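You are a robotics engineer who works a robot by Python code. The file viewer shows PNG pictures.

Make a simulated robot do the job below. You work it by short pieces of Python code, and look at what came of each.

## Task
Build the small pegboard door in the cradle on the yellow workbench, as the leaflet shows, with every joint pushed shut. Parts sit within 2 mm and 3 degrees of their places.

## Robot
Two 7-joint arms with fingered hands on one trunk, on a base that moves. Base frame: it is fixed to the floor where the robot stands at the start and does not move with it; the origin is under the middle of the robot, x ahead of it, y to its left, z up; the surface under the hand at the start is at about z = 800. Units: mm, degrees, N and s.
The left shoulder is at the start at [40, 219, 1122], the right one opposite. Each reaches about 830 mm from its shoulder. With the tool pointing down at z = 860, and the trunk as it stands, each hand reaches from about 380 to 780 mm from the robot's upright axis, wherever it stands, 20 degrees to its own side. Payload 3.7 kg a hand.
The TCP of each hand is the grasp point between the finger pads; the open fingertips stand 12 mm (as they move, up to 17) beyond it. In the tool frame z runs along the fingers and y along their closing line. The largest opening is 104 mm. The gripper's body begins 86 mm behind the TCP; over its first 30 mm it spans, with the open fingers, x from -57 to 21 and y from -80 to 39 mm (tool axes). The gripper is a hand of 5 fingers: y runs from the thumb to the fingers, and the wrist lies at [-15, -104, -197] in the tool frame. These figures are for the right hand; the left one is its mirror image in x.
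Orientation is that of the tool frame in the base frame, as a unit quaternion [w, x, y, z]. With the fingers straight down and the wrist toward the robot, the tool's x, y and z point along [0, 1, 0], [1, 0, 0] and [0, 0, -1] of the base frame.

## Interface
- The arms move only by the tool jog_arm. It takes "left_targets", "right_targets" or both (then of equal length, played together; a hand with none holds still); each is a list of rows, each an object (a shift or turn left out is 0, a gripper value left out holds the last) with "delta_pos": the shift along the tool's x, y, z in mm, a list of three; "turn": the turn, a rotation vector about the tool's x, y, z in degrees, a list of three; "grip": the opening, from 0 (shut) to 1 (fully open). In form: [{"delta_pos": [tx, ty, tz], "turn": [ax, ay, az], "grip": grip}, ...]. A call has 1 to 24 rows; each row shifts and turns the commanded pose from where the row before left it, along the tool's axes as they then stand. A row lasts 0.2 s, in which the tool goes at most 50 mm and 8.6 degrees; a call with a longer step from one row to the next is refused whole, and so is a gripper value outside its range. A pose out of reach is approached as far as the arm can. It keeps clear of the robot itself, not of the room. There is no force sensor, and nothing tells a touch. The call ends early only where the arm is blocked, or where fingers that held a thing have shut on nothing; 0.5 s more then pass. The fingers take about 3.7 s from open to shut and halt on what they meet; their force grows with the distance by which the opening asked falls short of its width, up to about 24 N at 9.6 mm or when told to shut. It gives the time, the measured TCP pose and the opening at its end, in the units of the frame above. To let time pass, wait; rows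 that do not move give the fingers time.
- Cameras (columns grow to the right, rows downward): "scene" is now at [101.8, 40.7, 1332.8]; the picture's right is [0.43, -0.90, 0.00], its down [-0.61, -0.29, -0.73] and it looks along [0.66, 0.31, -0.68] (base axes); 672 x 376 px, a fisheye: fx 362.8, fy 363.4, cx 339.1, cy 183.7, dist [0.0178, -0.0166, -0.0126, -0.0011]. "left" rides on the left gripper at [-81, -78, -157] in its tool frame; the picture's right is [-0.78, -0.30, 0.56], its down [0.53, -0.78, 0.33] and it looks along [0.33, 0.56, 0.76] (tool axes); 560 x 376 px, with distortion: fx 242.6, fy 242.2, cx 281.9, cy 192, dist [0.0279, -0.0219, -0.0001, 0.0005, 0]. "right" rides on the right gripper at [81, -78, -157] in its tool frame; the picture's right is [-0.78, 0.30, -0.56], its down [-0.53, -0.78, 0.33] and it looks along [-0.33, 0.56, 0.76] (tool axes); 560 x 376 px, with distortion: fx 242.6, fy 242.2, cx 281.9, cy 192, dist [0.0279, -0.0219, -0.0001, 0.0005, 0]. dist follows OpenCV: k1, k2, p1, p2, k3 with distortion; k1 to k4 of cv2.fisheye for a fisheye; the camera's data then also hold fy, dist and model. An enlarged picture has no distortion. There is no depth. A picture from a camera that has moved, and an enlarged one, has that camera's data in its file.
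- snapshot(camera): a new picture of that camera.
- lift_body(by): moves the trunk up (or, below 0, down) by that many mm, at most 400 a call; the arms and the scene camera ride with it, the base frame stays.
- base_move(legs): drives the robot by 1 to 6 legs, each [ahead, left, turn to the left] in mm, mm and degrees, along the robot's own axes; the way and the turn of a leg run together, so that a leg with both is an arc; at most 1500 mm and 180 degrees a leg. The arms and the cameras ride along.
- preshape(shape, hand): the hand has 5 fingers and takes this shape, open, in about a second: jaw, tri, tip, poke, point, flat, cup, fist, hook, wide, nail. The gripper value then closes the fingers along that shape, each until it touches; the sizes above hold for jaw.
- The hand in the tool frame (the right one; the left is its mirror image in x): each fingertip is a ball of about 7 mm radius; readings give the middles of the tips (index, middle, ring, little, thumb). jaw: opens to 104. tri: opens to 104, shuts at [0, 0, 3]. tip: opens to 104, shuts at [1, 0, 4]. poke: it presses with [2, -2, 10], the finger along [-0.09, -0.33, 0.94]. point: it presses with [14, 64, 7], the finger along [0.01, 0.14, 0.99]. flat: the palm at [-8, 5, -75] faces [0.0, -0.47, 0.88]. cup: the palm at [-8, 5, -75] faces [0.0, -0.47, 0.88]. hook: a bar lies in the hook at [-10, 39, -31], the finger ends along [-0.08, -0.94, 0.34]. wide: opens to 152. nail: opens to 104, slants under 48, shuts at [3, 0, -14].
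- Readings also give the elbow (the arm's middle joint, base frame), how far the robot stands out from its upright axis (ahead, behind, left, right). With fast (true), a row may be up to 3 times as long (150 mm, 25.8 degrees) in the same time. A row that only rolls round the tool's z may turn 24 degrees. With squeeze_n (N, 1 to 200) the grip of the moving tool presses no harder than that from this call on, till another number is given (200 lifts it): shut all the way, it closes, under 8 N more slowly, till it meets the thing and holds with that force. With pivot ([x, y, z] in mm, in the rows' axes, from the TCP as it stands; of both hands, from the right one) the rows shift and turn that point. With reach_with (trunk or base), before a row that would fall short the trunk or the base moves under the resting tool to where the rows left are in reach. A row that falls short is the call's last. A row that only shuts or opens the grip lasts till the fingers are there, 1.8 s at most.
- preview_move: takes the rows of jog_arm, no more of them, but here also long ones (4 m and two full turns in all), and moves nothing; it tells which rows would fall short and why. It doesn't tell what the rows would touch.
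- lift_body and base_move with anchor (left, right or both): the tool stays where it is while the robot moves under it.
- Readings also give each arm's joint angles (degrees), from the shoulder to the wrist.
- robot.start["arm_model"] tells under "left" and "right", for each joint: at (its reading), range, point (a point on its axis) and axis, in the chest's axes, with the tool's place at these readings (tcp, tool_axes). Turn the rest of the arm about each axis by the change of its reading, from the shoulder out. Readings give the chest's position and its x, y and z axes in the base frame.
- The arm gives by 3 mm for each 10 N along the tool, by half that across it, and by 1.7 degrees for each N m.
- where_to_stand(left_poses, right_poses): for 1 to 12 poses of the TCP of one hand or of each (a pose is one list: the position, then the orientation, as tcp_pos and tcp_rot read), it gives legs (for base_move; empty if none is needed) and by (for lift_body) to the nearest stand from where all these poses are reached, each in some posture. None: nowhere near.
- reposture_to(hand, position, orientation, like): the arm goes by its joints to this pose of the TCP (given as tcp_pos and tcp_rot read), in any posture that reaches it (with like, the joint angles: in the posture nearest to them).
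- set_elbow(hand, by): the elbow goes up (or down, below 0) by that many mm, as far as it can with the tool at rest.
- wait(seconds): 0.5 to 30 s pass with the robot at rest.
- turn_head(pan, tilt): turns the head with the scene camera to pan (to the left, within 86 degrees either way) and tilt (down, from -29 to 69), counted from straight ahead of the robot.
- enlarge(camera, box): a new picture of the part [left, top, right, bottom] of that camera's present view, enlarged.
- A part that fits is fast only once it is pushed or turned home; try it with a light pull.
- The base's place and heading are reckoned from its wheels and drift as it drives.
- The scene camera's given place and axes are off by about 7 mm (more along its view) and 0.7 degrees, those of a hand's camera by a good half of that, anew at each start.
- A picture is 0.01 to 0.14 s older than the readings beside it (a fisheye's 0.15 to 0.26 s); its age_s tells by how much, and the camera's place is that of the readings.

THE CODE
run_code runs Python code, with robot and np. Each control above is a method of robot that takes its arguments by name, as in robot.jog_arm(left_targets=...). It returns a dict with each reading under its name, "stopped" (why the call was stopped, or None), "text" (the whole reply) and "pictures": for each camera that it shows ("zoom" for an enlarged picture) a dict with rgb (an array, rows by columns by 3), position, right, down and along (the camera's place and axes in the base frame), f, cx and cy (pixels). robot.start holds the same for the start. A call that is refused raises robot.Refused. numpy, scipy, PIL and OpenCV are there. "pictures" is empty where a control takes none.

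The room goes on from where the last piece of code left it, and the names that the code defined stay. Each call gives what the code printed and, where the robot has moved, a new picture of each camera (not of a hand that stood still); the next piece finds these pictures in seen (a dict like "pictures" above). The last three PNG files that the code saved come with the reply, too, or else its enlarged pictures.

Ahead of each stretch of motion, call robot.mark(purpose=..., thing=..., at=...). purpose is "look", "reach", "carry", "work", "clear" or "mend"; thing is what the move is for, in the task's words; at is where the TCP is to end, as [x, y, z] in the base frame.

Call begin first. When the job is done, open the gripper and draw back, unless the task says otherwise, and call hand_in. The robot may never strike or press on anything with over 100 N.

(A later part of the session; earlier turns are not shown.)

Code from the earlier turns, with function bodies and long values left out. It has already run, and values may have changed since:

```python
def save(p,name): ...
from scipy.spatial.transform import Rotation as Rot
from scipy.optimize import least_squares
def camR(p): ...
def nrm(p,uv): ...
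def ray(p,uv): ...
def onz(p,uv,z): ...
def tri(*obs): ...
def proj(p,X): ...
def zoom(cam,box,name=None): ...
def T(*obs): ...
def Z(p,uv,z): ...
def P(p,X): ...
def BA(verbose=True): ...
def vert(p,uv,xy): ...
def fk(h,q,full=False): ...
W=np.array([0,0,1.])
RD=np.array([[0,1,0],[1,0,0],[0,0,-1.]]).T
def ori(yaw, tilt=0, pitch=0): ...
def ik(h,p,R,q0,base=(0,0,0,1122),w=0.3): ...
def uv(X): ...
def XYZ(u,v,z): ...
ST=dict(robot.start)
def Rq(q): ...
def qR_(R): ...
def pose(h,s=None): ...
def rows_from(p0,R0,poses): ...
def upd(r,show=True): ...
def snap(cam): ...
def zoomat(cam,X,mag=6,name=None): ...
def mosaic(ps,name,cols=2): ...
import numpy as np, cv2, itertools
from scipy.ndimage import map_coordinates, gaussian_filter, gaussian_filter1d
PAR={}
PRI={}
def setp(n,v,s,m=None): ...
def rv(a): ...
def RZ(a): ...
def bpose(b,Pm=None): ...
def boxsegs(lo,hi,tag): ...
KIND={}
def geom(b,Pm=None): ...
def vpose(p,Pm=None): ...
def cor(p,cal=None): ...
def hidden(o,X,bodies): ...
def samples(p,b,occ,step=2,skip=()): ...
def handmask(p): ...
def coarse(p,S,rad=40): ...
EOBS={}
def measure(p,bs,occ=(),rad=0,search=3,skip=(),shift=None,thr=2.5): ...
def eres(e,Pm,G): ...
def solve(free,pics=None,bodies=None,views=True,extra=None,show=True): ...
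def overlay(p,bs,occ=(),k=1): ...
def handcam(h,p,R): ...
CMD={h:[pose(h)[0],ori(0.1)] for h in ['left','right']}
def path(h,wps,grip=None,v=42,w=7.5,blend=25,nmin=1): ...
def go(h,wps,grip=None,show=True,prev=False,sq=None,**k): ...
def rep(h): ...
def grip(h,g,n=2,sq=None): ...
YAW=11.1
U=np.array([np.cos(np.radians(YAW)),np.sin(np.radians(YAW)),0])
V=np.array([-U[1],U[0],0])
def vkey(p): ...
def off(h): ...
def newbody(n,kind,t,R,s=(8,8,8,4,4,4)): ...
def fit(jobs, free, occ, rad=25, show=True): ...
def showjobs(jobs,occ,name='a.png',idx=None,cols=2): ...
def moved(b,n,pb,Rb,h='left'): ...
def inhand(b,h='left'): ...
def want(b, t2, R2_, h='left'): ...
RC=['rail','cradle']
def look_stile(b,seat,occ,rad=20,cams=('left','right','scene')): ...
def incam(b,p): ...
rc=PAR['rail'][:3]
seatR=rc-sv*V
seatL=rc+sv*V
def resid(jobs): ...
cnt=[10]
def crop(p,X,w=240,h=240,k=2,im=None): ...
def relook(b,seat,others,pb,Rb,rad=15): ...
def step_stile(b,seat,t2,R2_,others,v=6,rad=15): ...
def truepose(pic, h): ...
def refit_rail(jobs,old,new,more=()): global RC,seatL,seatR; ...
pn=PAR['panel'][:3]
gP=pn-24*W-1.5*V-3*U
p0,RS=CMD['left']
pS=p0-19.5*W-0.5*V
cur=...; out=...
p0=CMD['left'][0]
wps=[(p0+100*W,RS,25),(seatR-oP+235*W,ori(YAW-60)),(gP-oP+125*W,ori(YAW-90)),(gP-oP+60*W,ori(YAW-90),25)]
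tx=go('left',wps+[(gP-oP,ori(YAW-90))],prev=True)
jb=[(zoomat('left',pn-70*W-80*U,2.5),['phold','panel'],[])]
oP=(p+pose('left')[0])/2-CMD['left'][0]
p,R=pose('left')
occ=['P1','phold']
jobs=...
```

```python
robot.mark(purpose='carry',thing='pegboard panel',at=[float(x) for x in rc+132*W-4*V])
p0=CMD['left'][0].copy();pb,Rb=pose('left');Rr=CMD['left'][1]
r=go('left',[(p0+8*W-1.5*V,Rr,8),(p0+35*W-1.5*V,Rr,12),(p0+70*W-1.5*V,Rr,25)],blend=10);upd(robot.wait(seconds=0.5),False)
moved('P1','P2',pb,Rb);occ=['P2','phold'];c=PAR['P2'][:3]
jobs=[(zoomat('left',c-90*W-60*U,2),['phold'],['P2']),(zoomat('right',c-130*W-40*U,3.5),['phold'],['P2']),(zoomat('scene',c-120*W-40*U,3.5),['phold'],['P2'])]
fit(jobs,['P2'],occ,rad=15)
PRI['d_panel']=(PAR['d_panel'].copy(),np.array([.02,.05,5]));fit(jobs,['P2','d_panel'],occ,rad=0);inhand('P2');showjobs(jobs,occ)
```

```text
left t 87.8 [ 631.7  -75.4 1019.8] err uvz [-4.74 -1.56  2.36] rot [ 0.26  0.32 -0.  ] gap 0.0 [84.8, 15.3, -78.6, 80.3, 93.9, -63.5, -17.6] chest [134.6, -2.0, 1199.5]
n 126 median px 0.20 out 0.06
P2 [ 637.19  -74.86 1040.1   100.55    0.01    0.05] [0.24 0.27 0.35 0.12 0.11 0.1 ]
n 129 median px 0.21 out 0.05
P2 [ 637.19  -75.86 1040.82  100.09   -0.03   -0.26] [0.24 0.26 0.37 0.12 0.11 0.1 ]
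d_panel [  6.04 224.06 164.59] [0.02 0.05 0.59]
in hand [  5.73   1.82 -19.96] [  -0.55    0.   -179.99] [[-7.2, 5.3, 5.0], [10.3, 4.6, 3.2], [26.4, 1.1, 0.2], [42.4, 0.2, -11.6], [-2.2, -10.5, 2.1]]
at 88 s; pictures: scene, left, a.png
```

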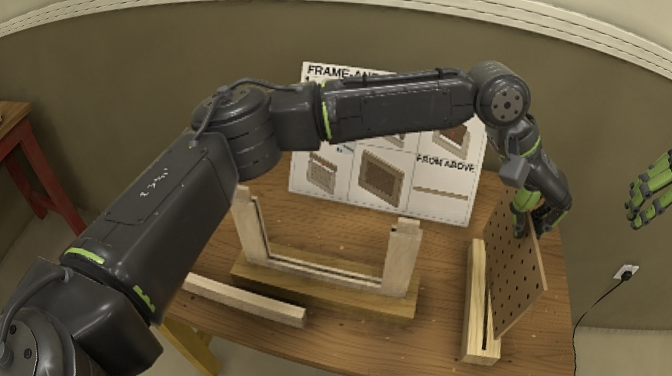

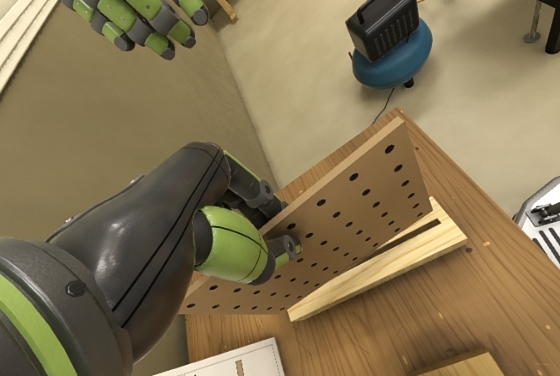

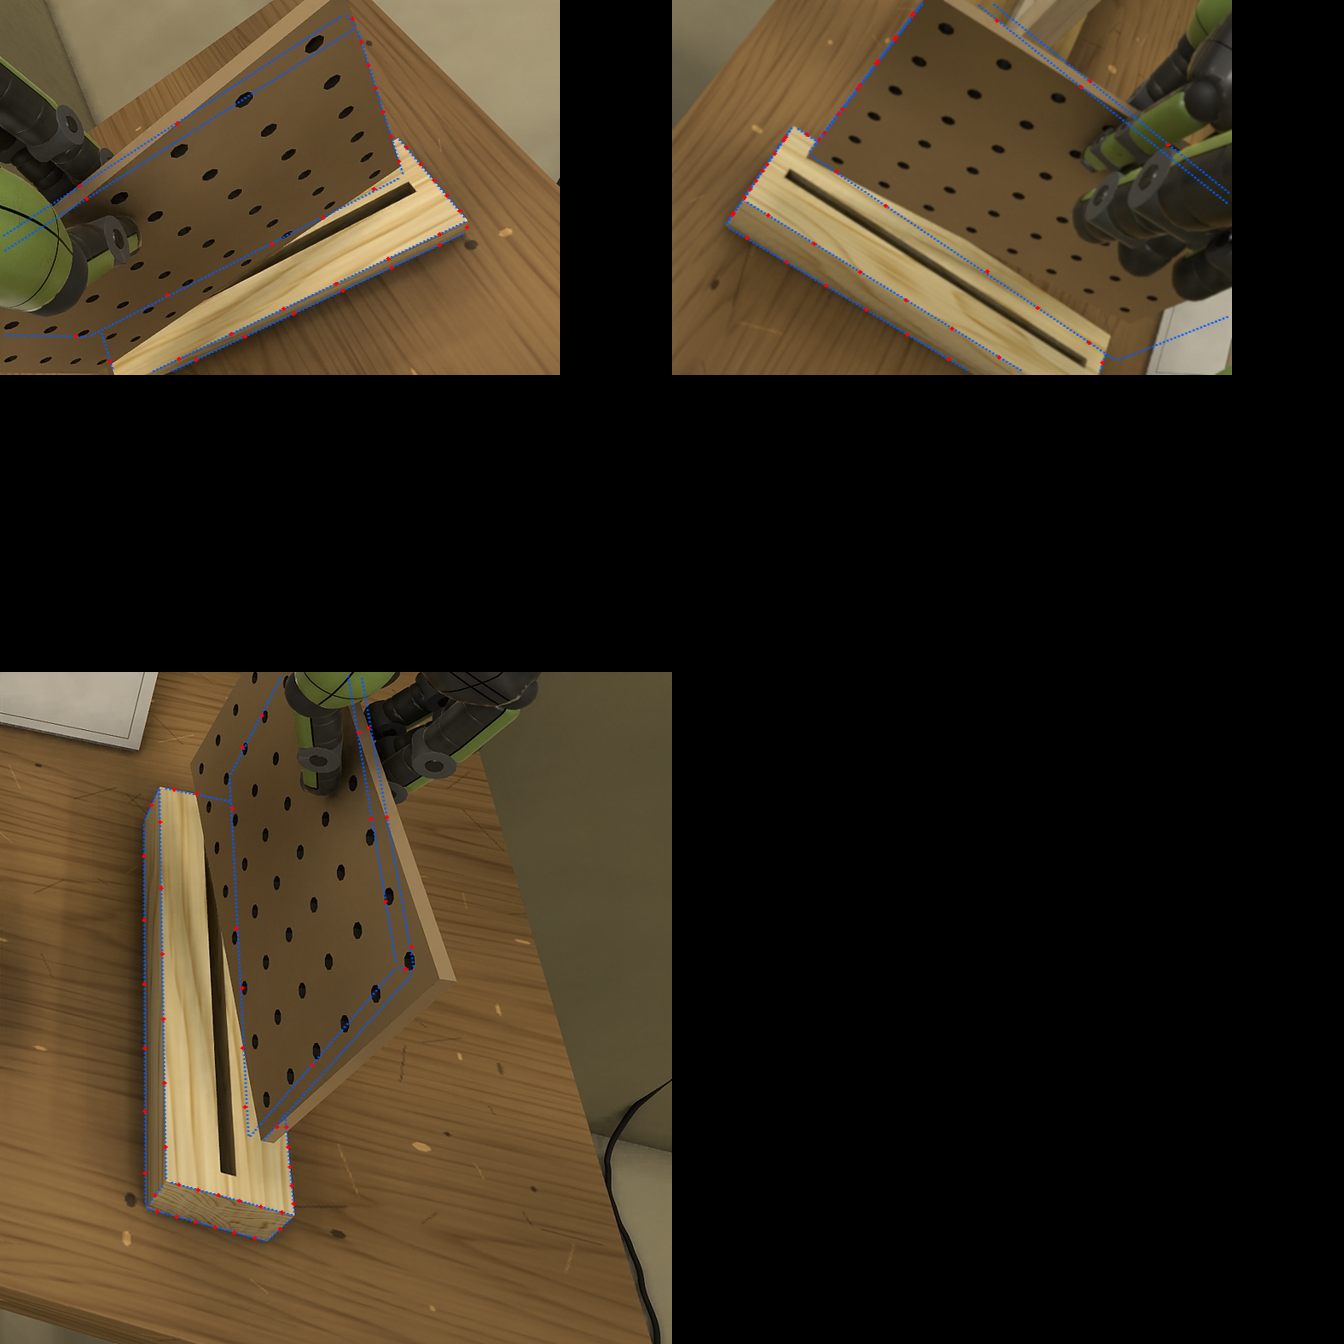

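```python
def init_pts(b,obs):
    def f(x):
        t,R=bpose(b,{b:x}); return np.concatenate([P(p,R@np.array(X)+t)[0]-np.array(q) for p,X,q in obs]+[(x-PAR[b])*.05])
    s=least_squares(f,PAR[b]); setp(b,s.x,PRI[b][1]); print(s.x,np.abs(s.fun).max())
jl,jr,js=[j[0] for j in jobs]
init_pts('P2',[(js,(3,112,0),(438,306)),(js,(3,112,-164.5),(262,468)),(js,(3,-112,-164.5),(191,93)),(jl,(3,112,-164.5),(402,168)),(jr,(-3,112,-164.5),(134,159))])
fit(jobs,['P2','d_panel'],occ,rad=0)
def blobs(p):
    g=gaussian_filter(p['rgb'].astype(float)[...,0],0.7); bg=cv2.morphologyEx(g.astype(np.float32),cv2.MORPH_CLOSE,np.ones((61,61),np.uint8)); bg=cv2.medianBlur(g.astype(np.uint8),81).astype(float)
    m=(g<0.62*bg).astype(np.uint8); n,lab,st,cen=cv2.connectedComponentsWithStats(m); H,Wd=g.shape; out=[]
    for i in range(1,n):
        x,y,w,h,a=st[i]
        if a<12 or a>3500 or x<2 or y<2 or x+w>Wd-2 or y+h>H-2: continue
        ys,xs=np.nonzero(lab==i); C=np.cov(xs,ys)+np.eye(2)/12
        if a/(4*np.pi*np.sqrt(max(np.linalg.det(C),1e-6)))>0.85: out.append(cen[i])
    return np.array(out).reshape(-1,2)
t,R=bpose('P2')
for p in (jl,jr,js):
    L=[]
    for q in blobs(p):
        o,d=ray(cor(p),q);ol=R.T@(o-t);dl=R.T@d;X=ol+dl*(np.sign(ol[0])*3.05-ol[0])/dl[0]
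        if abs(X[1])<110 and -160<X[2]<-4: L.append(X[1:])
    print(p['cam'],np.array(sorted(L,key=lambda a:(round(a[1]/30+.3),a[0]))).round(1).tolist())
showjobs(jobs,occ)
```

```text
[ 634.21  -74.75 1044.43  107.54   -0.87   -3.08] 2.9588707863033505
n 165 median px 0.11 out 0.05
P2 [ 633.65  -74.25 1044.89  107.86   -1.02   -3.05] [0.22 0.22 0.3  0.07 0.09 0.08]
d_panel [  6.04 224.06 164.52] [0.02 0.05 0.39]
left [[-98.0, -150.0], [-69.9, -150.1], [-42.1, -150.2], [-13.8, -150.2], [13.9, -150.3], [42.1, -150.2], [70.1, -150.3], [98.1, -150.3], [-98.0, -122.9], [-69.9, -122.9], [-41.8, -123.0], [-14.0, -123.0], [14.0, -123.1], [42.1, -123.0], [70.2, -123.1], [98.0, -123.0], [-98.2, -95.8], [-70.2, -95.7], [-42.1, -95.8], [-14.1, -95.9], [14.0, -95.7], [41.8, -95.8], [69.9, -96.0], [98.1, -95.9], [-98.5, -68.5], [-70.4, -68.4], [-42.3, -68.5], [-14.3, -68.6], [13.7, -68.5], [42.0, -68.5], [70.0, -68.6], [98.0, -68.6], [-70.6, -41.1], [13.7, -41.1], [41.8, -41.1], [69.9, -41.2], [98.0, -41.2], [13.6, -13.8], [41.7, -13.8], [69.9, -13.7], [98.0, -13.7]]
right [[-98.0, -151.3], [-69.6, -151.4], [-41.7, -151.4], [-13.9, -151.3], [14.2, -151.2], [42.2, -151.2], [70.2, -151.2], [98.1, -151.0], [-97.9, -123.7], [-69.7, -123.9], [-41.8, -123.7], [-13.8, -123.9], [14.2, -123.7], [42.3, -123.6], [70.2, -123.7], [98.2, -123.5], [-106.4, -96.1], [-66.7, -100.0], [-13.8, -96.2], [14.3, -96.2], [42.4, -96.1], [70.2, -96.1], [98.1, -96.0], [14.2, -68.7], [42.2, -68.6], [70.2, -68.6], [98.1, -68.6], [-8.7, -29.1], [14.2, -41.1], [42.2, -41.3], [70.2, -41.1], [98.2, -41.1], [42.2, -13.7], [70.3, -13.7], [98.2, -13.7]]
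scene [[-98.1, -150.5], [-70.1, -150.6], [-41.9, -150.7], [-14.0, -150.7], [13.8, -150.9], [42.0, -150.8], [70.0, -150.8], [98.0, -150.8], [-98.2, -123.2], [-70.0, -123.2], [-42.1, -123.1], [-14.1, -123.6], [13.9, -123.4], [42.0, -123.4], [70.1, -123.3], [97.9, -123.5], [-98.3, -96.0], [-70.2, -95.9], [-42.1, -95.8], [-14.2, -95.9], [14.0, -95.8], [41.8, -96.0], [69.9, -95.9], [98.0, -96.0], [-70.3, -68.4], [-42.2, -68.4], [-14.2, -68.5], [13.8, -68.4], [41.8, -68.6], [70.0, -68.5], [97.9, -68.5], [13.7, -41.1], [41.8, -41.0], [69.8, -41.1], [97.9, -41.3], [41.8, -13.6], [69.8, -13.7], [97.9, -13.7]]
at 88 s; pictures: a.png
```

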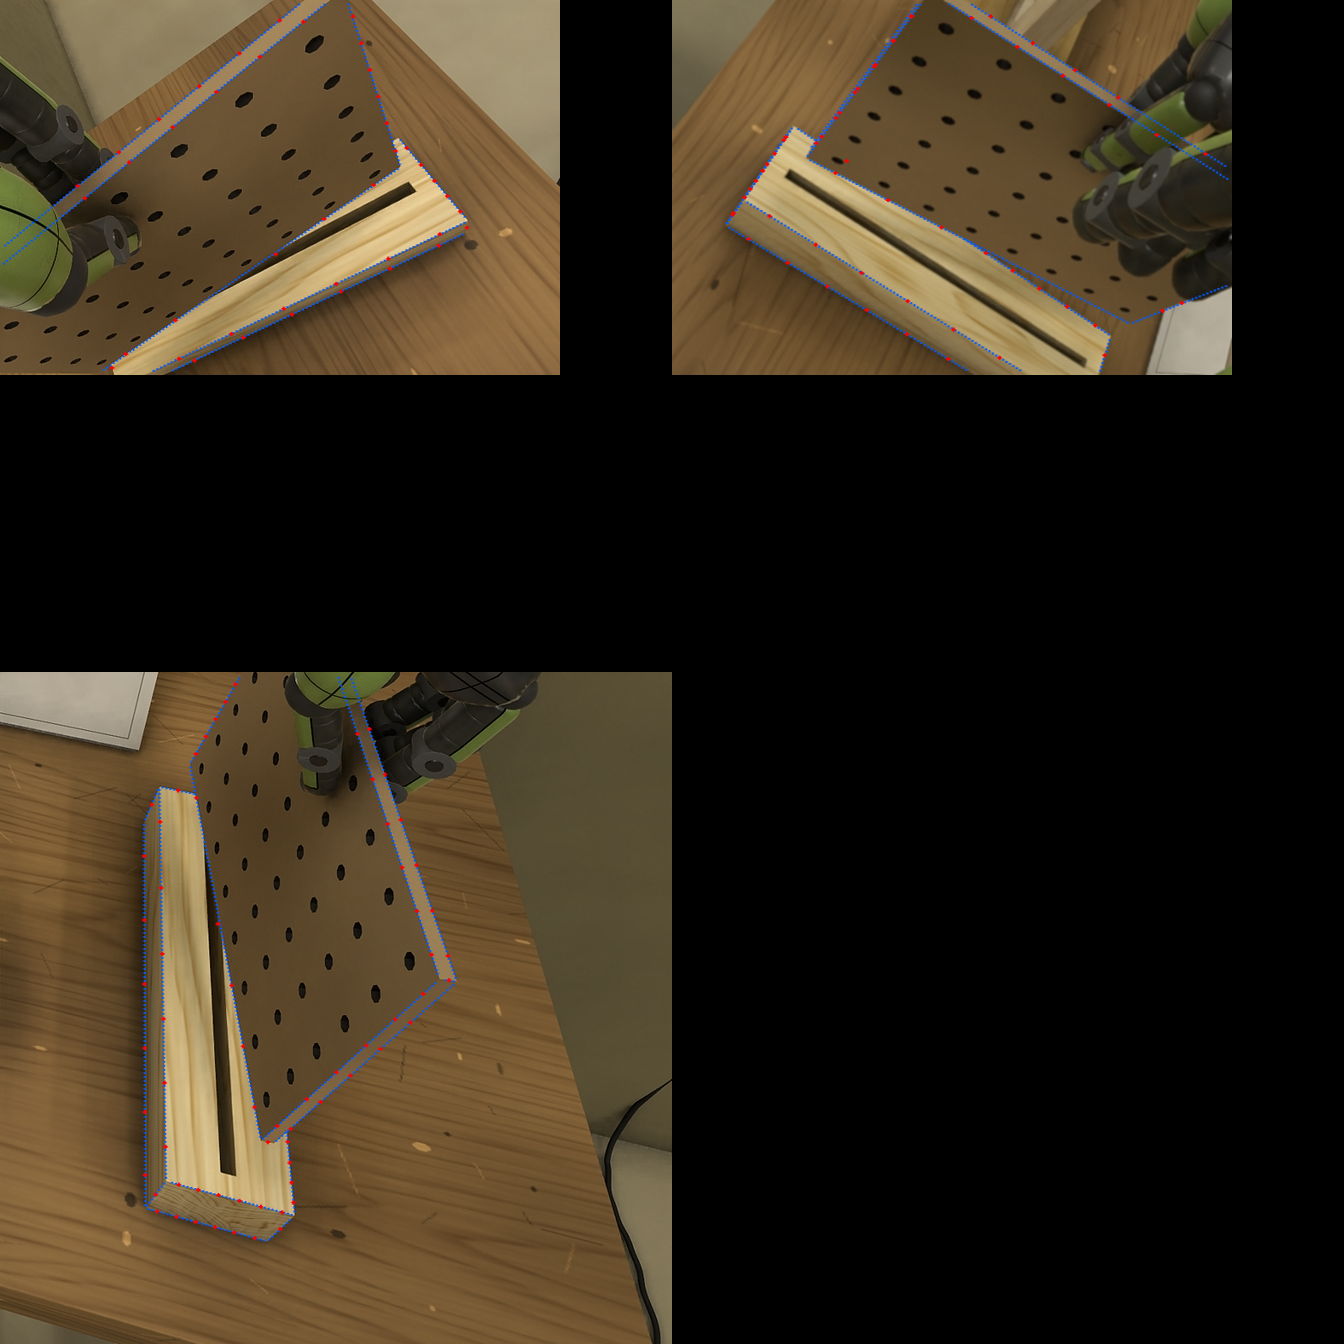

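```python
_geom=geom
HY=np.arange(-98,99,28.);HZ=-13.71-27.42*np.arange(6)
HS={}
for s in (-1,1):
    for i,y in enumerate(HY): HS[f'Hy{s}_{i}']=(np.array([s*3.05,y,0]),np.array([s*3.05,y,-164.]))
    for j,z in enumerate(HZ): HS[f'Hz{s}_{j}']=(np.array([s*3.05,-112,z]),np.array([s*3.05,112,z]))
def geom(b,Pm=None):
    S,bx=_geom(b,Pm)
    if KIND[b]=='panel': S.update(HS)
    return S,bx
_samples=samples
def samples(p,b,occ,step=2,skip=()): return _samples(p,b,occ,step,tuple(skip)+('H',))
_measure=measure
def holes(p,b,tol):
    if 'bl' not in p: p['bl']=blobs(p)
    t,R=bpose(b);s=int(np.sign((R.T@(vpose(p)[0]-t))[0]));ij=[(i,j) for i in range(8) for j in range(6)]
    pr=P(p,np.array([[s*3.05,HY[i],HZ[j]] for i,j in ij])@R.T+t); ns=[];px=[]
    for q in p['bl']:
        d=np.linalg.norm(pr-q,axis=1);k=d.argmin()
        if d[k]<tol: ns+=[f'Hy{s}_{ij[k][0]}',f'Hz{s}_{ij[k][1]}'];px+=[q,q]
    return ns,np.array(px).reshape(-1,2)
def measure(p,bs,occ=(),**k):
    sh=_measure(p,bs,occ,**k)
    for b in bs:
        if KIND[b]=='panel' and p['cam']!='right':
            ns,px=holes(p,b,k.get('search',3)*1.5);e=EOBS[(id(p),b)];EOBS[(id(p),b)]=(p,b,e[2]+ns,np.vstack([e[3],px]),np.concatenate([e[4],np.ones(len(ns))]))
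    return sh
PH=164.5
zs=rc[2]+149.75 # shoulder
mid=(seatL+seatR)/2
pT,RT=want('P2',mid+(175+9+PH)*W,RZ(YAW+180))
p0,R0_=CMD['left']
wps=[(np.array([p0[0],p0[1],pT[2]+20])+25*V,R0_),(pT+22*W,RT),(pT,RT,12)]
tx=go('left',wps+[(pT-195*W,RT)],prev=True);print(tx)
pb,Rb=pose('left')
if 'every row' in tx[0]:
    r=go('left',wps,blend=35,v=36,w=6.5);upd(robot.wait(seconds=0.5),False)
```

```text
('every row is in reach\nleft fingertips at the last pose, as now bent (base frame): [[557.0, 208.0, 980.0], [555.0, 226.0, 981.0], [552.0, 241.0, 984.0], [550.0, 257.0, 996.0], [542.0, 212.0, 982.0]]', 23)
left t 93.7 [ 552.6  214.1 1178.8] err uvz [-2.63 -1.93  1.44] rot [ 0.05  0.08 -0.34] gap 0.0 [112.5, 59.6, -77.9, 125.9, 80.3, -94.0, 67.9] chest [133.1, 0.1, 1200.8]
at 94 s; pictures: scene, left
```

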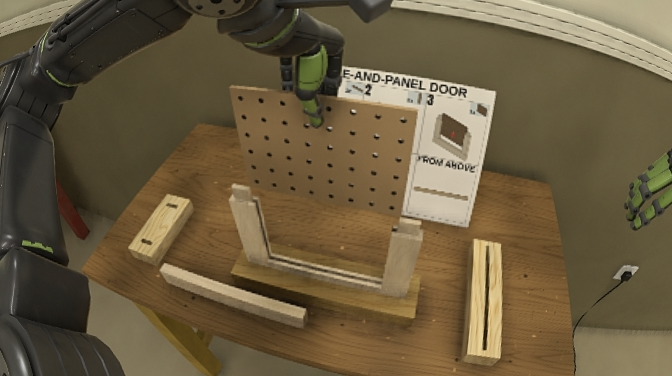

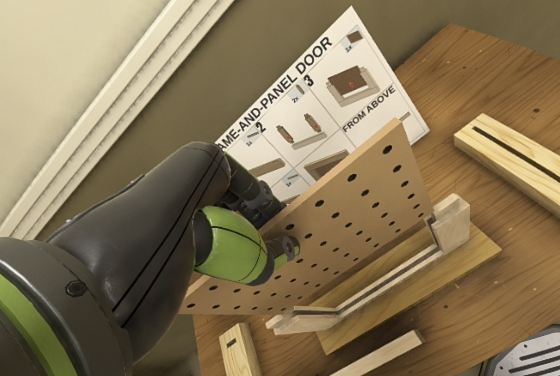

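```python
def measure(p,bs,occ=(),**k):
    sh=_measure(p,bs,occ,**k)
    for b in bs:
        if KIND[b]=='panel' and p['cam']=='left':
            ns,px=holes(p,b,k.get('search',3)*1.5);e=EOBS[(id(p),b)];EOBS[(id(p),b)]=(p,b,e[2]+ns,np.vstack([e[3],px]),np.concatenate([e[4],np.ones(len(ns))]))
    return sh
newbody('SL','stile',seatL,RZ(YAW),s=(1,1,1,1.5,1,1));newbody('SR2','stile',*bpose('SR'),s=(1,1,1,1.5,1,1))
SS=['SL','SR2']
def panel_pics():
    tL=seatL+155*W-15*V;tR=seatR+155*W+15*V;c=pose('left')[0]
    return [zoomat('left',tL,5),zoomat('left',tR,5),zoomat('scene',tL),zoomat('scene',tR),zoomat('right',tL),zoomat('right',tR),
            zoomat('left',c-80*W-20*V,1.8),zoomat('scene',c-60*W,2.5),zoomat('right',c-70*W-112*V,4),
            zoomat('left',rc,2.5),zoomat('scene',seatL),zoomat('scene',seatR),zoomat('right',rc-30*V,4)]
def report_panel(b):
    t,R=bpose(b)
    for nm,s,sy in [('L',SS[0],-112),('R',SS[1],112)]:
        ts,Rs=bpose(s);g=ts+Rs@np.array([0,-15.9,149.75]);c=t+R@np.array([0,sy,-PH]); e=c+R[:,2]*max(0,g[2]-c[2])
        print(nm,'corner - groove mouth uvz',uv(c-g),'edge at mouth',uv(e-g)[:2])
    print('panel yaw',PAR[b][3]%360-180-YAW,'lean uv deg',np.degrees(uv(R[:,2])[:2]));p,Rh=pose('left');print('in hand',Rh.T@(t-p),np.degrees(Rot.from_matrix(Rh.T@R@RZ(180)@RD).as_rotvec()),ST['left_fingertips'])
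def look_panel(b,pb,Rb,stiles=False):
    global SS
    cnt[0]+=1;n='P'+str(cnt[0]);moved(b,n,pb,Rb);ps=panel_pics()
    if stiles:
        S2_=['L'+str(cnt[0]),'R'+str(cnt[0])]
        for a,c in zip(S2_,SS): newbody(a,'stile',*bpose(c),s=(.5,.5,.3,1,.5,.5))
        SS=S2_
    occ=RC+SS+[n]
    fit([(p,RC+SS,[]) for p in ps],SS if stiles else [],occ,show=False)
    for tol in [14,8,4]:
        ns,px=holes(ps[6],n,tol);EOBS[(id(ps[6]),n)]=(ps[6],n,ns,px,np.ones(len(ns)));solve([n],[ps[6]],[n],views=False,show=False)
    jobs=[(p,RC+SS,[n]) for p in ps];fit(jobs,[n]+(SS if stiles else []),occ,rad=0);report_panel(n)
    tL=seatL+160*W-15*V;tR=seatR+160*W+15*V
    mosaic([crop(ps[i],(tL,tR)[i%2],330,300,1.5,im=overlay(ps[i],[n]+SS,occ)) for i in (0,2,4,1,3,5)],'a.png',3)
    return n,jobs
cur,jobs=look_panel('P2',pb,Rb,True)
```

```text
n 1525 median px 0.28 out 0.03
P29 [ 550.13  216.9  1204.51 -169.42    0.52   -0.6 ] [0.23 0.24 0.13 0.02 0.04 0.04]
L29 [523.5  342.82 856.49  10.26   0.03  -0.05] [0.08 0.12 0.13 0.08 0.05 0.05]
R29 [ 572.6    91.93  856.81 -168.32   -0.      0.1 ] [0.1  0.08 0.13 0.1  0.04 0.05]
L corner - groove mouth uvz [ 1.53 -2.21 32.78] edge at mouth [ 1.53 -2.21]
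R corner - groove mouth uvz [-0.32 -2.41 34.49] edge at mouth [-0.32 -2.41]
panel yaw -0.5181064539843927 lean uv deg [0.61 0.52]
in hand [  1.92  -1.21 -24.63] [ 3.42  0.35 -7.6 ] [[-6.3, 5.0, 4.8], [10.8, 3.6, 3.5], [26.4, 1.1, 0.2], [41.0, 0.6, -12.6], [-0.9, -9.5, 1.9]]
at 94 s; pictures: a.png
```

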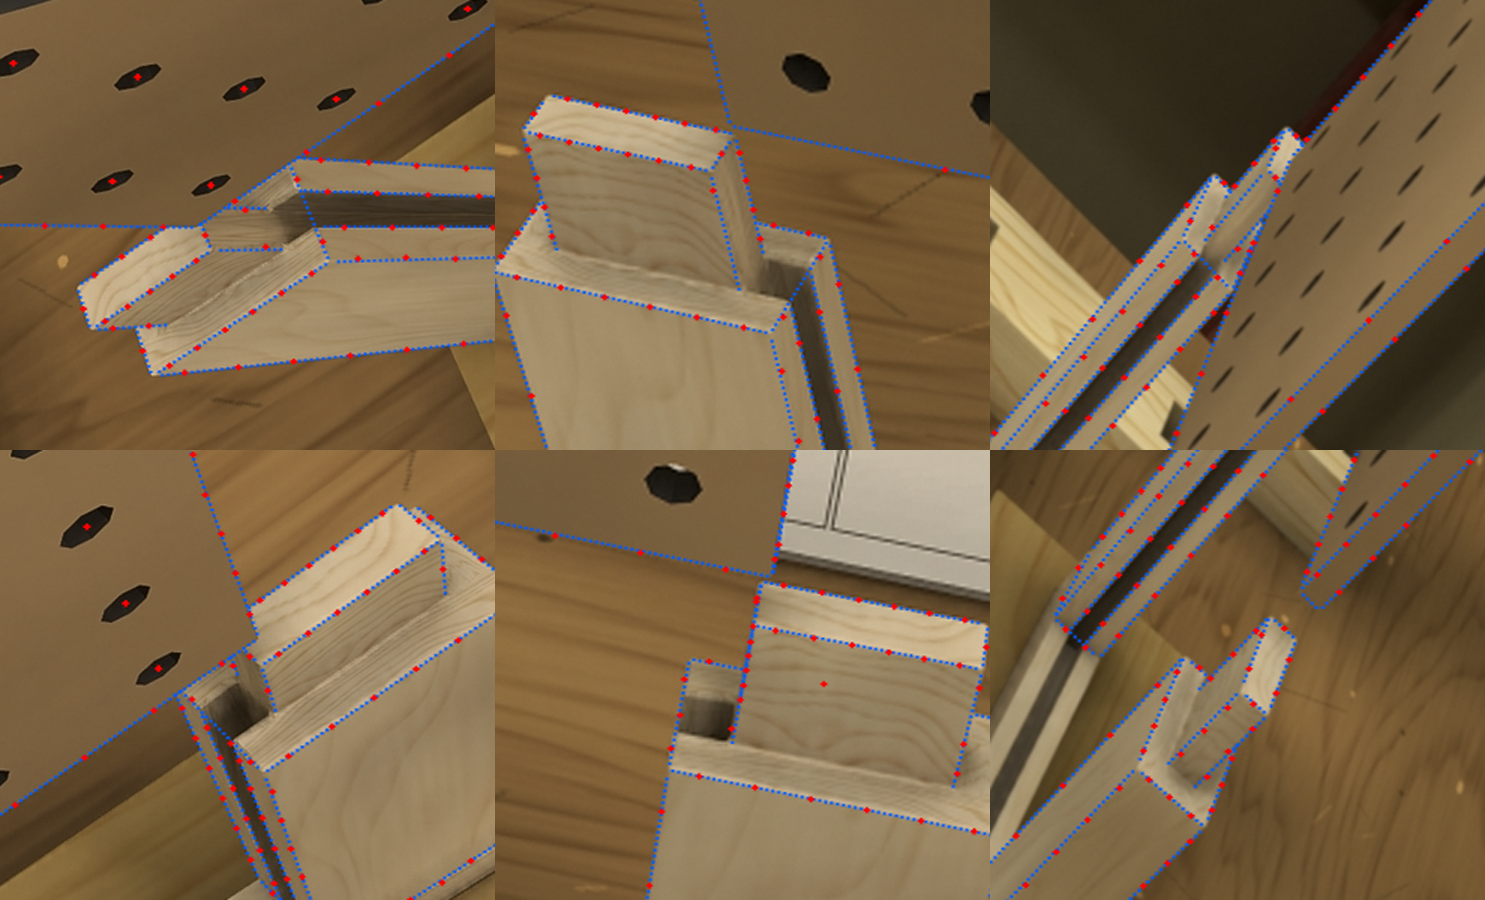

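```python
def mouth():
    g=[bpose(s)[0]+bpose(s)[1]@np.array([0,-15.9,149.75]) for s in SS];d=g[0]-g[1];return (g[0]+g[1])/2,np.degrees(np.arctan2(-d[0],d[1]))
gm,gy=mouth();print(gm,gy)
pb,Rb=pose('left');pT,RT=want(cur,gm+(28+PH)*W,RZ(gy+180))
go('left',[(pT,RT,2)],show=False);upd(robot.wait(seconds=0.5),False);rep('left')
cur,jobs=look_panel(cur,pb,Rb)
```

```text
[ 547.66  217.25 1006.39] 11.056076316169108
left t 96.2 [ 551.1  216.2 1174.3] err uvz [-1.62 -0.65  2.56] rot [-0.06  0.3  -0.31] gap 0.0 [112.0, 59.9, -78.1, 127.2, 79.2, -94.2, 68.9] chest [133.0, 0.2, 1200.8]
n 1516 median px 0.25 out 0.03
P30 [ 547.79  217.26 1198.7  -169.87    0.49    0.31] [0.08 0.09 0.1  0.02 0.03 0.03]
L corner - groove mouth uvz [ 2.79 -1.36 27.01] edge at mouth [ 2.79 -1.36]
R corner - groove mouth uvz [-0.83 -1.53 28.61] edge at mouth [-0.83 -1.53]
panel yaw -0.9675359113453279 lean uv deg [-0.3  0.5]
in hand [  1.22  -1.79 -24.55] [ 3.06 -0.17 -6.66] [[-6.1, 5.1, 4.4], [10.8, 3.6, 3.5], [27.0, 3.7, 0.4], [42.0, 0.6, -11.9], [0.5, -11.6, 3.5]]
at 96 s; pictures: scene, left, a.png
```

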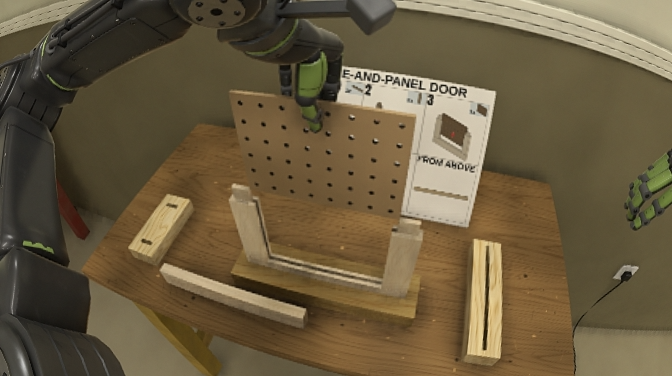

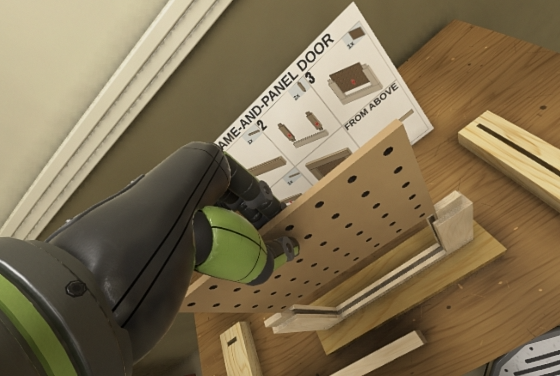

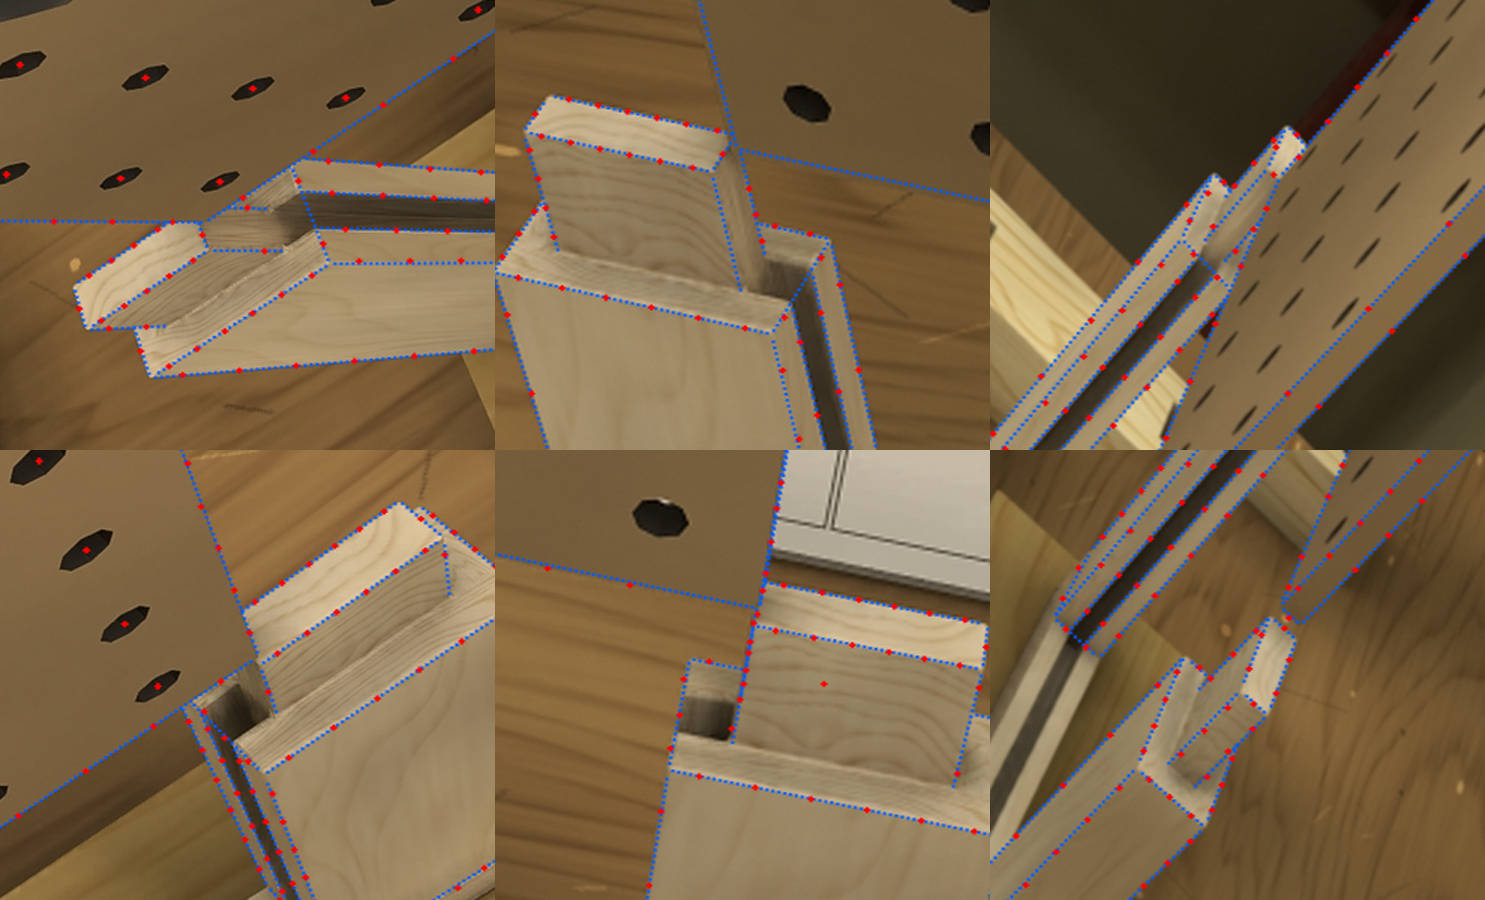

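```python
for k in range(3):
    pb,Rb=pose('left');upd(robot.wait(seconds=1.0),False)
    cur,jobs=look_panel(cur,pb,Rb)
```

```text
n 1535 median px 0.26 out 0.03
P31 [ 547.66  217.19 1198.54 -169.7     0.25    0.53] [0.08 0.09 0.09 0.02 0.03 0.03]
L corner - groove mouth uvz [ 2.97 -0.69 27.34] edge at mouth [ 2.97 -0.69]
R corner - groove mouth uvz [ 0.03 -0.88 27.97] edge at mouth [ 0.03 -0.88]
panel yaw -0.7956532739609994 lean uv deg [-0.53  0.25]
in hand [  1.06  -1.84 -24.39] [ 2.85  0.09 -6.66] [[-6.1, 5.1, 4.4], [10.8, 3.6, 3.5], [27.0, 3.7, 0.4], [42.2, 1.6, -13.3], [0.5, -11.6, 3.5]]
n 1533 median px 0.26 out 0.02
P32 [ 547.66  217.17 1198.57 -169.7     0.24    0.54] [0.08 0.09 0.09 0.02 0.03 0.03]
L corner - groove mouth uvz [ 3.   -0.69 27.39] edge at mouth [ 3.   -0.69]
R corner - groove mouth uvz [ 0.02 -0.88 27.99] edge at mouth [ 0.02 -0.88]
panel yaw -0.8047653585320287 lean uv deg [-0.53  0.25]
in hand [  1.14  -1.82 -24.43] [ 2.84  0.1  -6.65] [[-6.1, 5.1, 4.4], [10.8, 3.6, 3.5], [27.0, 3.7, 0.4], [42.2, 1.6, -13.3], [0.5, -11.6, 3.5]]
n 1525 median px 0.26 out 0.03
P33 [ 547.66  217.17 1198.57 -169.71    0.24    0.54] [0.08 0.09 0.09 0.02 0.03 0.03]
L corner - groove mouth uvz [ 3.02 -0.69 27.38] edge at mouth [ 3.02 -0.69]
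R corner - groove mouth uvz [ 0.03 -0.88 27.98] edge at mouth [ 0.03 -0.88]
panel yaw -0.8058475182914204 lean uv deg [-0.54  0.25]
in hand [  1.16  -1.86 -24.42] [ 2.77  0.01 -6.81] [[-6.1, 5.1, 4.4], [10.8, 3.6, 3.5], [27.0, 3.7, 0.4], [42.2, 1.6, -13.3], [0.5, -11.6, 3.5]]
at 99 s; pictures: scene, a.png
```

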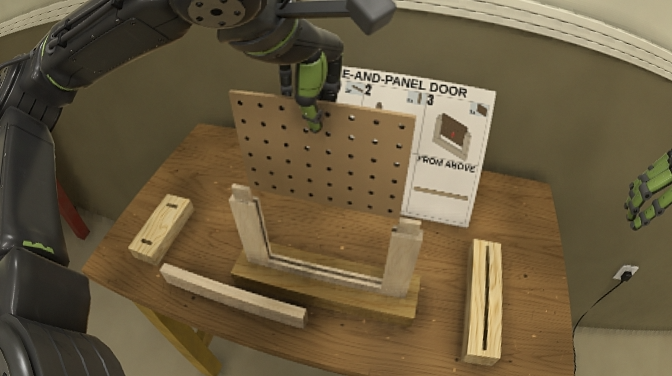

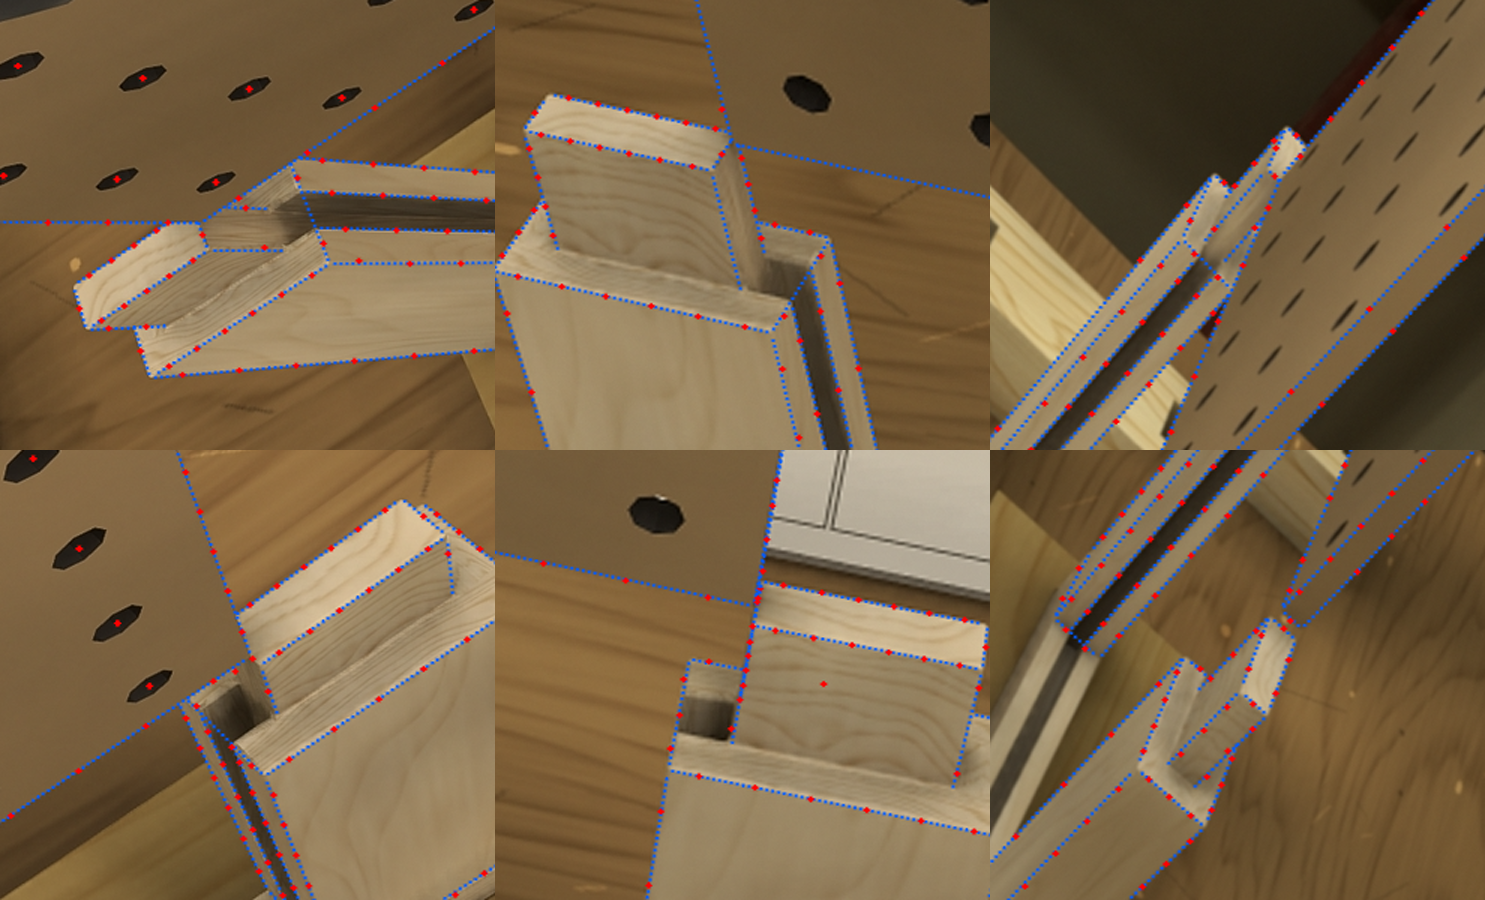

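```python
def aim_panel(b,h,dyaw=None,du=0,dv=0):
    t,R=bpose(b);dy=(gy+180-PAR[b][3]+180)%360-180 if dyaw is None else dyaw;R2_=RZ(dy)@R
    return want(b,gm+h*W+du*U+dv*V+PH*R2_[:,2],R2_)
pb,Rb=pose('left');pT,RT=aim_panel(cur,27.5)
go('left',[(pT,RT,0.7),(pT-7*W,RT,2)],blend=0,show=False);upd(robot.wait(seconds=1.0),False);rep('left')
cur,jobs=look_panel(cur,pb,Rb)
```

```text
left t 102.1 [ 549.6  216.8 1167.7] err uvz [-1.47 -0.58  3.14] rot [ 0.01  0.37 -0.5 ] gap 0.0 [111.2, 60.3, -78.5, 128.2, 78.4, -94.0, 69.9] chest [133.0, 0.2, 1200.8]
n 1535 median px 0.27 out 0.03
P34 [ 546.33  217.61 1191.34 -168.71    0.03    0.74] [0.08 0.09 0.1  0.02 0.03 0.03]
L corner - groove mouth uvz [ 0.43  0.62 20.56] edge at mouth [0.43 0.62]
R corner - groove mouth uvz [ 1.34  0.41 20.36] edge at mouth [1.34 0.41]
panel yaw 0.18884925848089473 lean uv deg [-0.74  0.03]
in hand [  1.02  -1.83 -23.78] [ 2.58  0.26 -7.23] [[-6.1, 5.1, 4.4], [9.8, 4.1, 4.2], [26.3, 2.1, -0.1], [41.9, 0.6, -13.2], [0.5, -11.6, 3.5]]
at 102 s; pictures: scene, left, a.png
```

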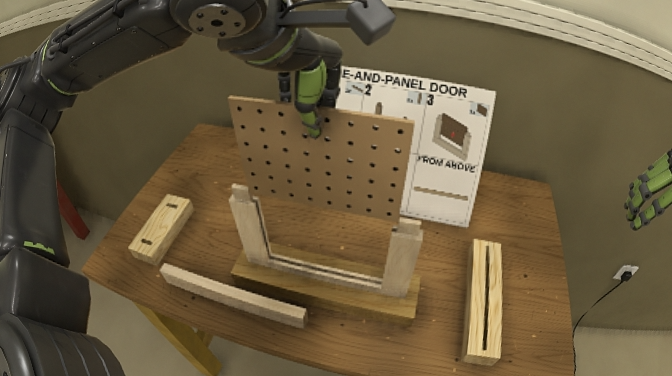

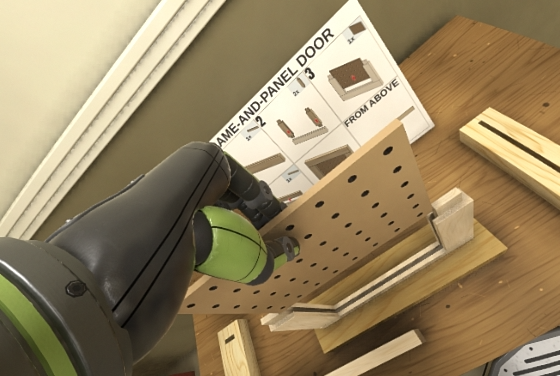

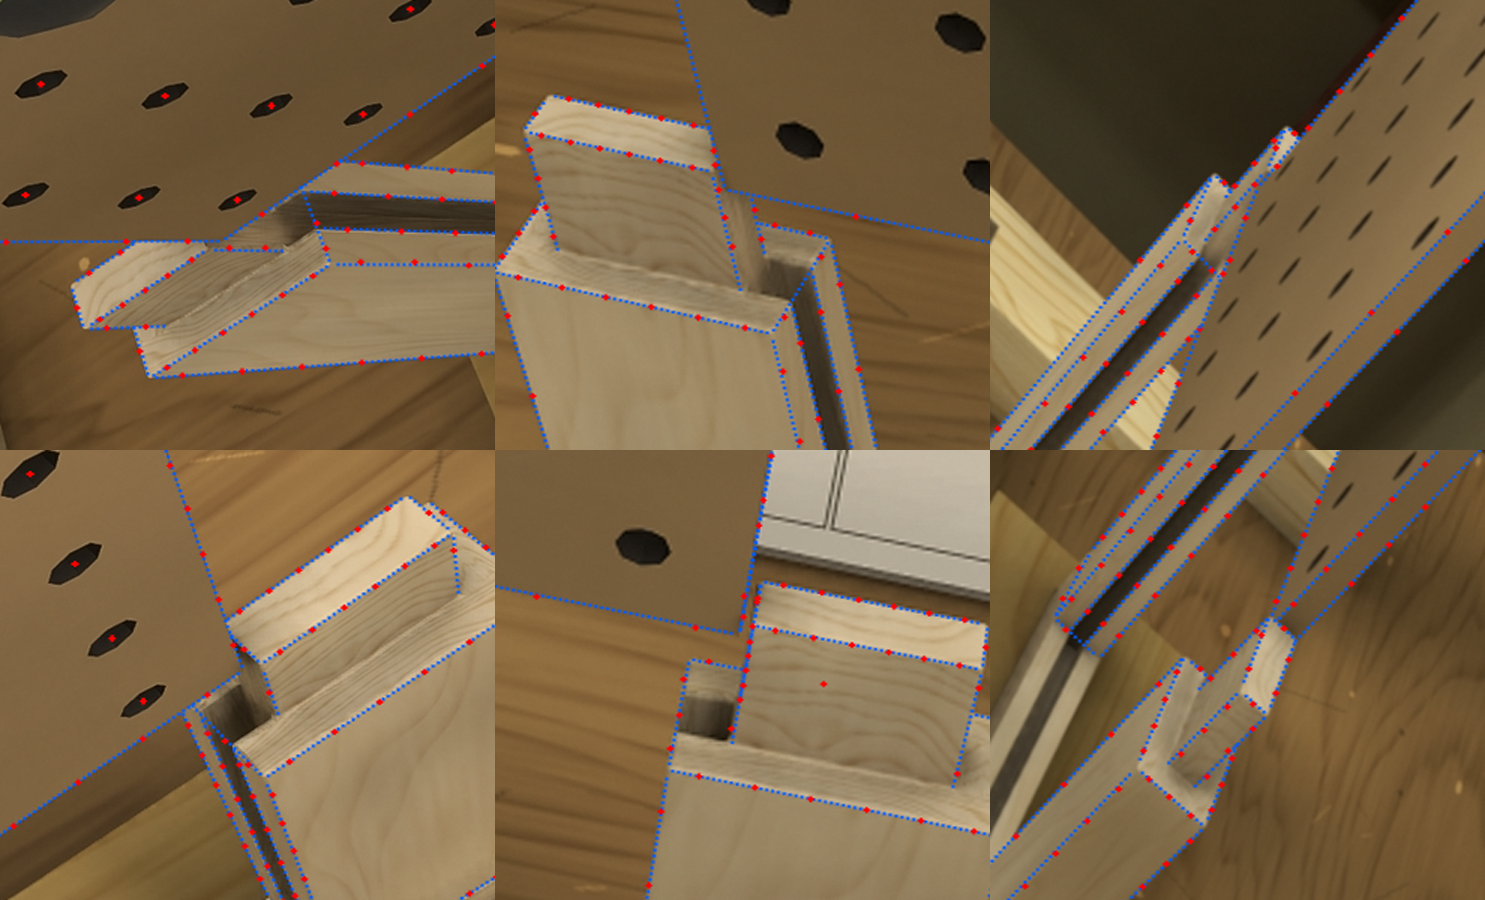

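```python
pb,Rb=pose('left');pT,RT=aim_panel(cur,1.8,dyaw=-0.2)
go('left',[(pT,RT,4)],blend=0,show=False);upd(robot.wait(seconds=1.0),False);rep('left')
cur,jobs=look_panel(cur,pb,Rb,True)
```

```text
left t 104.7 [ 548.5  215.9 1148.5] err uvz [-1.83 -0.73  2.6 ] rot [ 0.01  0.37 -0.22] gap 0.0 [109.0, 61.1, -79.4, 130.4, 75.9, -92.7, 71.4] chest [133.0, 0.2, 1200.8]
n 1538 median px 0.28 out 0.03
P35 [ 544.94  217.04 1172.96 -168.67   -0.      0.92] [0.21 0.22 0.13 0.02 0.04 0.04]
L35 [523.42 342.81 856.57  10.27   0.06  -0.04] [0.07 0.12 0.14 0.08 0.06 0.05]
R35 [ 572.52   91.98  856.77 -168.25    0.      0.06] [0.1  0.08 0.13 0.1  0.04 0.05]
L corner - groove mouth uvz [-0.56  0.52  2.18] edge at mouth [-0.56  0.52]
R corner - groove mouth uvz [0.44 0.15 1.96] edge at mouth [0.44 0.15]
panel yaw 0.23384206159703957 lean uv deg [-0.92 -0.01]
in hand [  1.38  -2.05 -24.62] [ 2.4   0.31 -7.19] [[-6.1, 5.1, 4.4], [11.4, 3.7, 3.8], [28.1, 2.1, -0.4], [41.9, 0.6, -13.2], [0.5, -11.6, 3.5]]
at 105 s; pictures: scene, left, a.png
```

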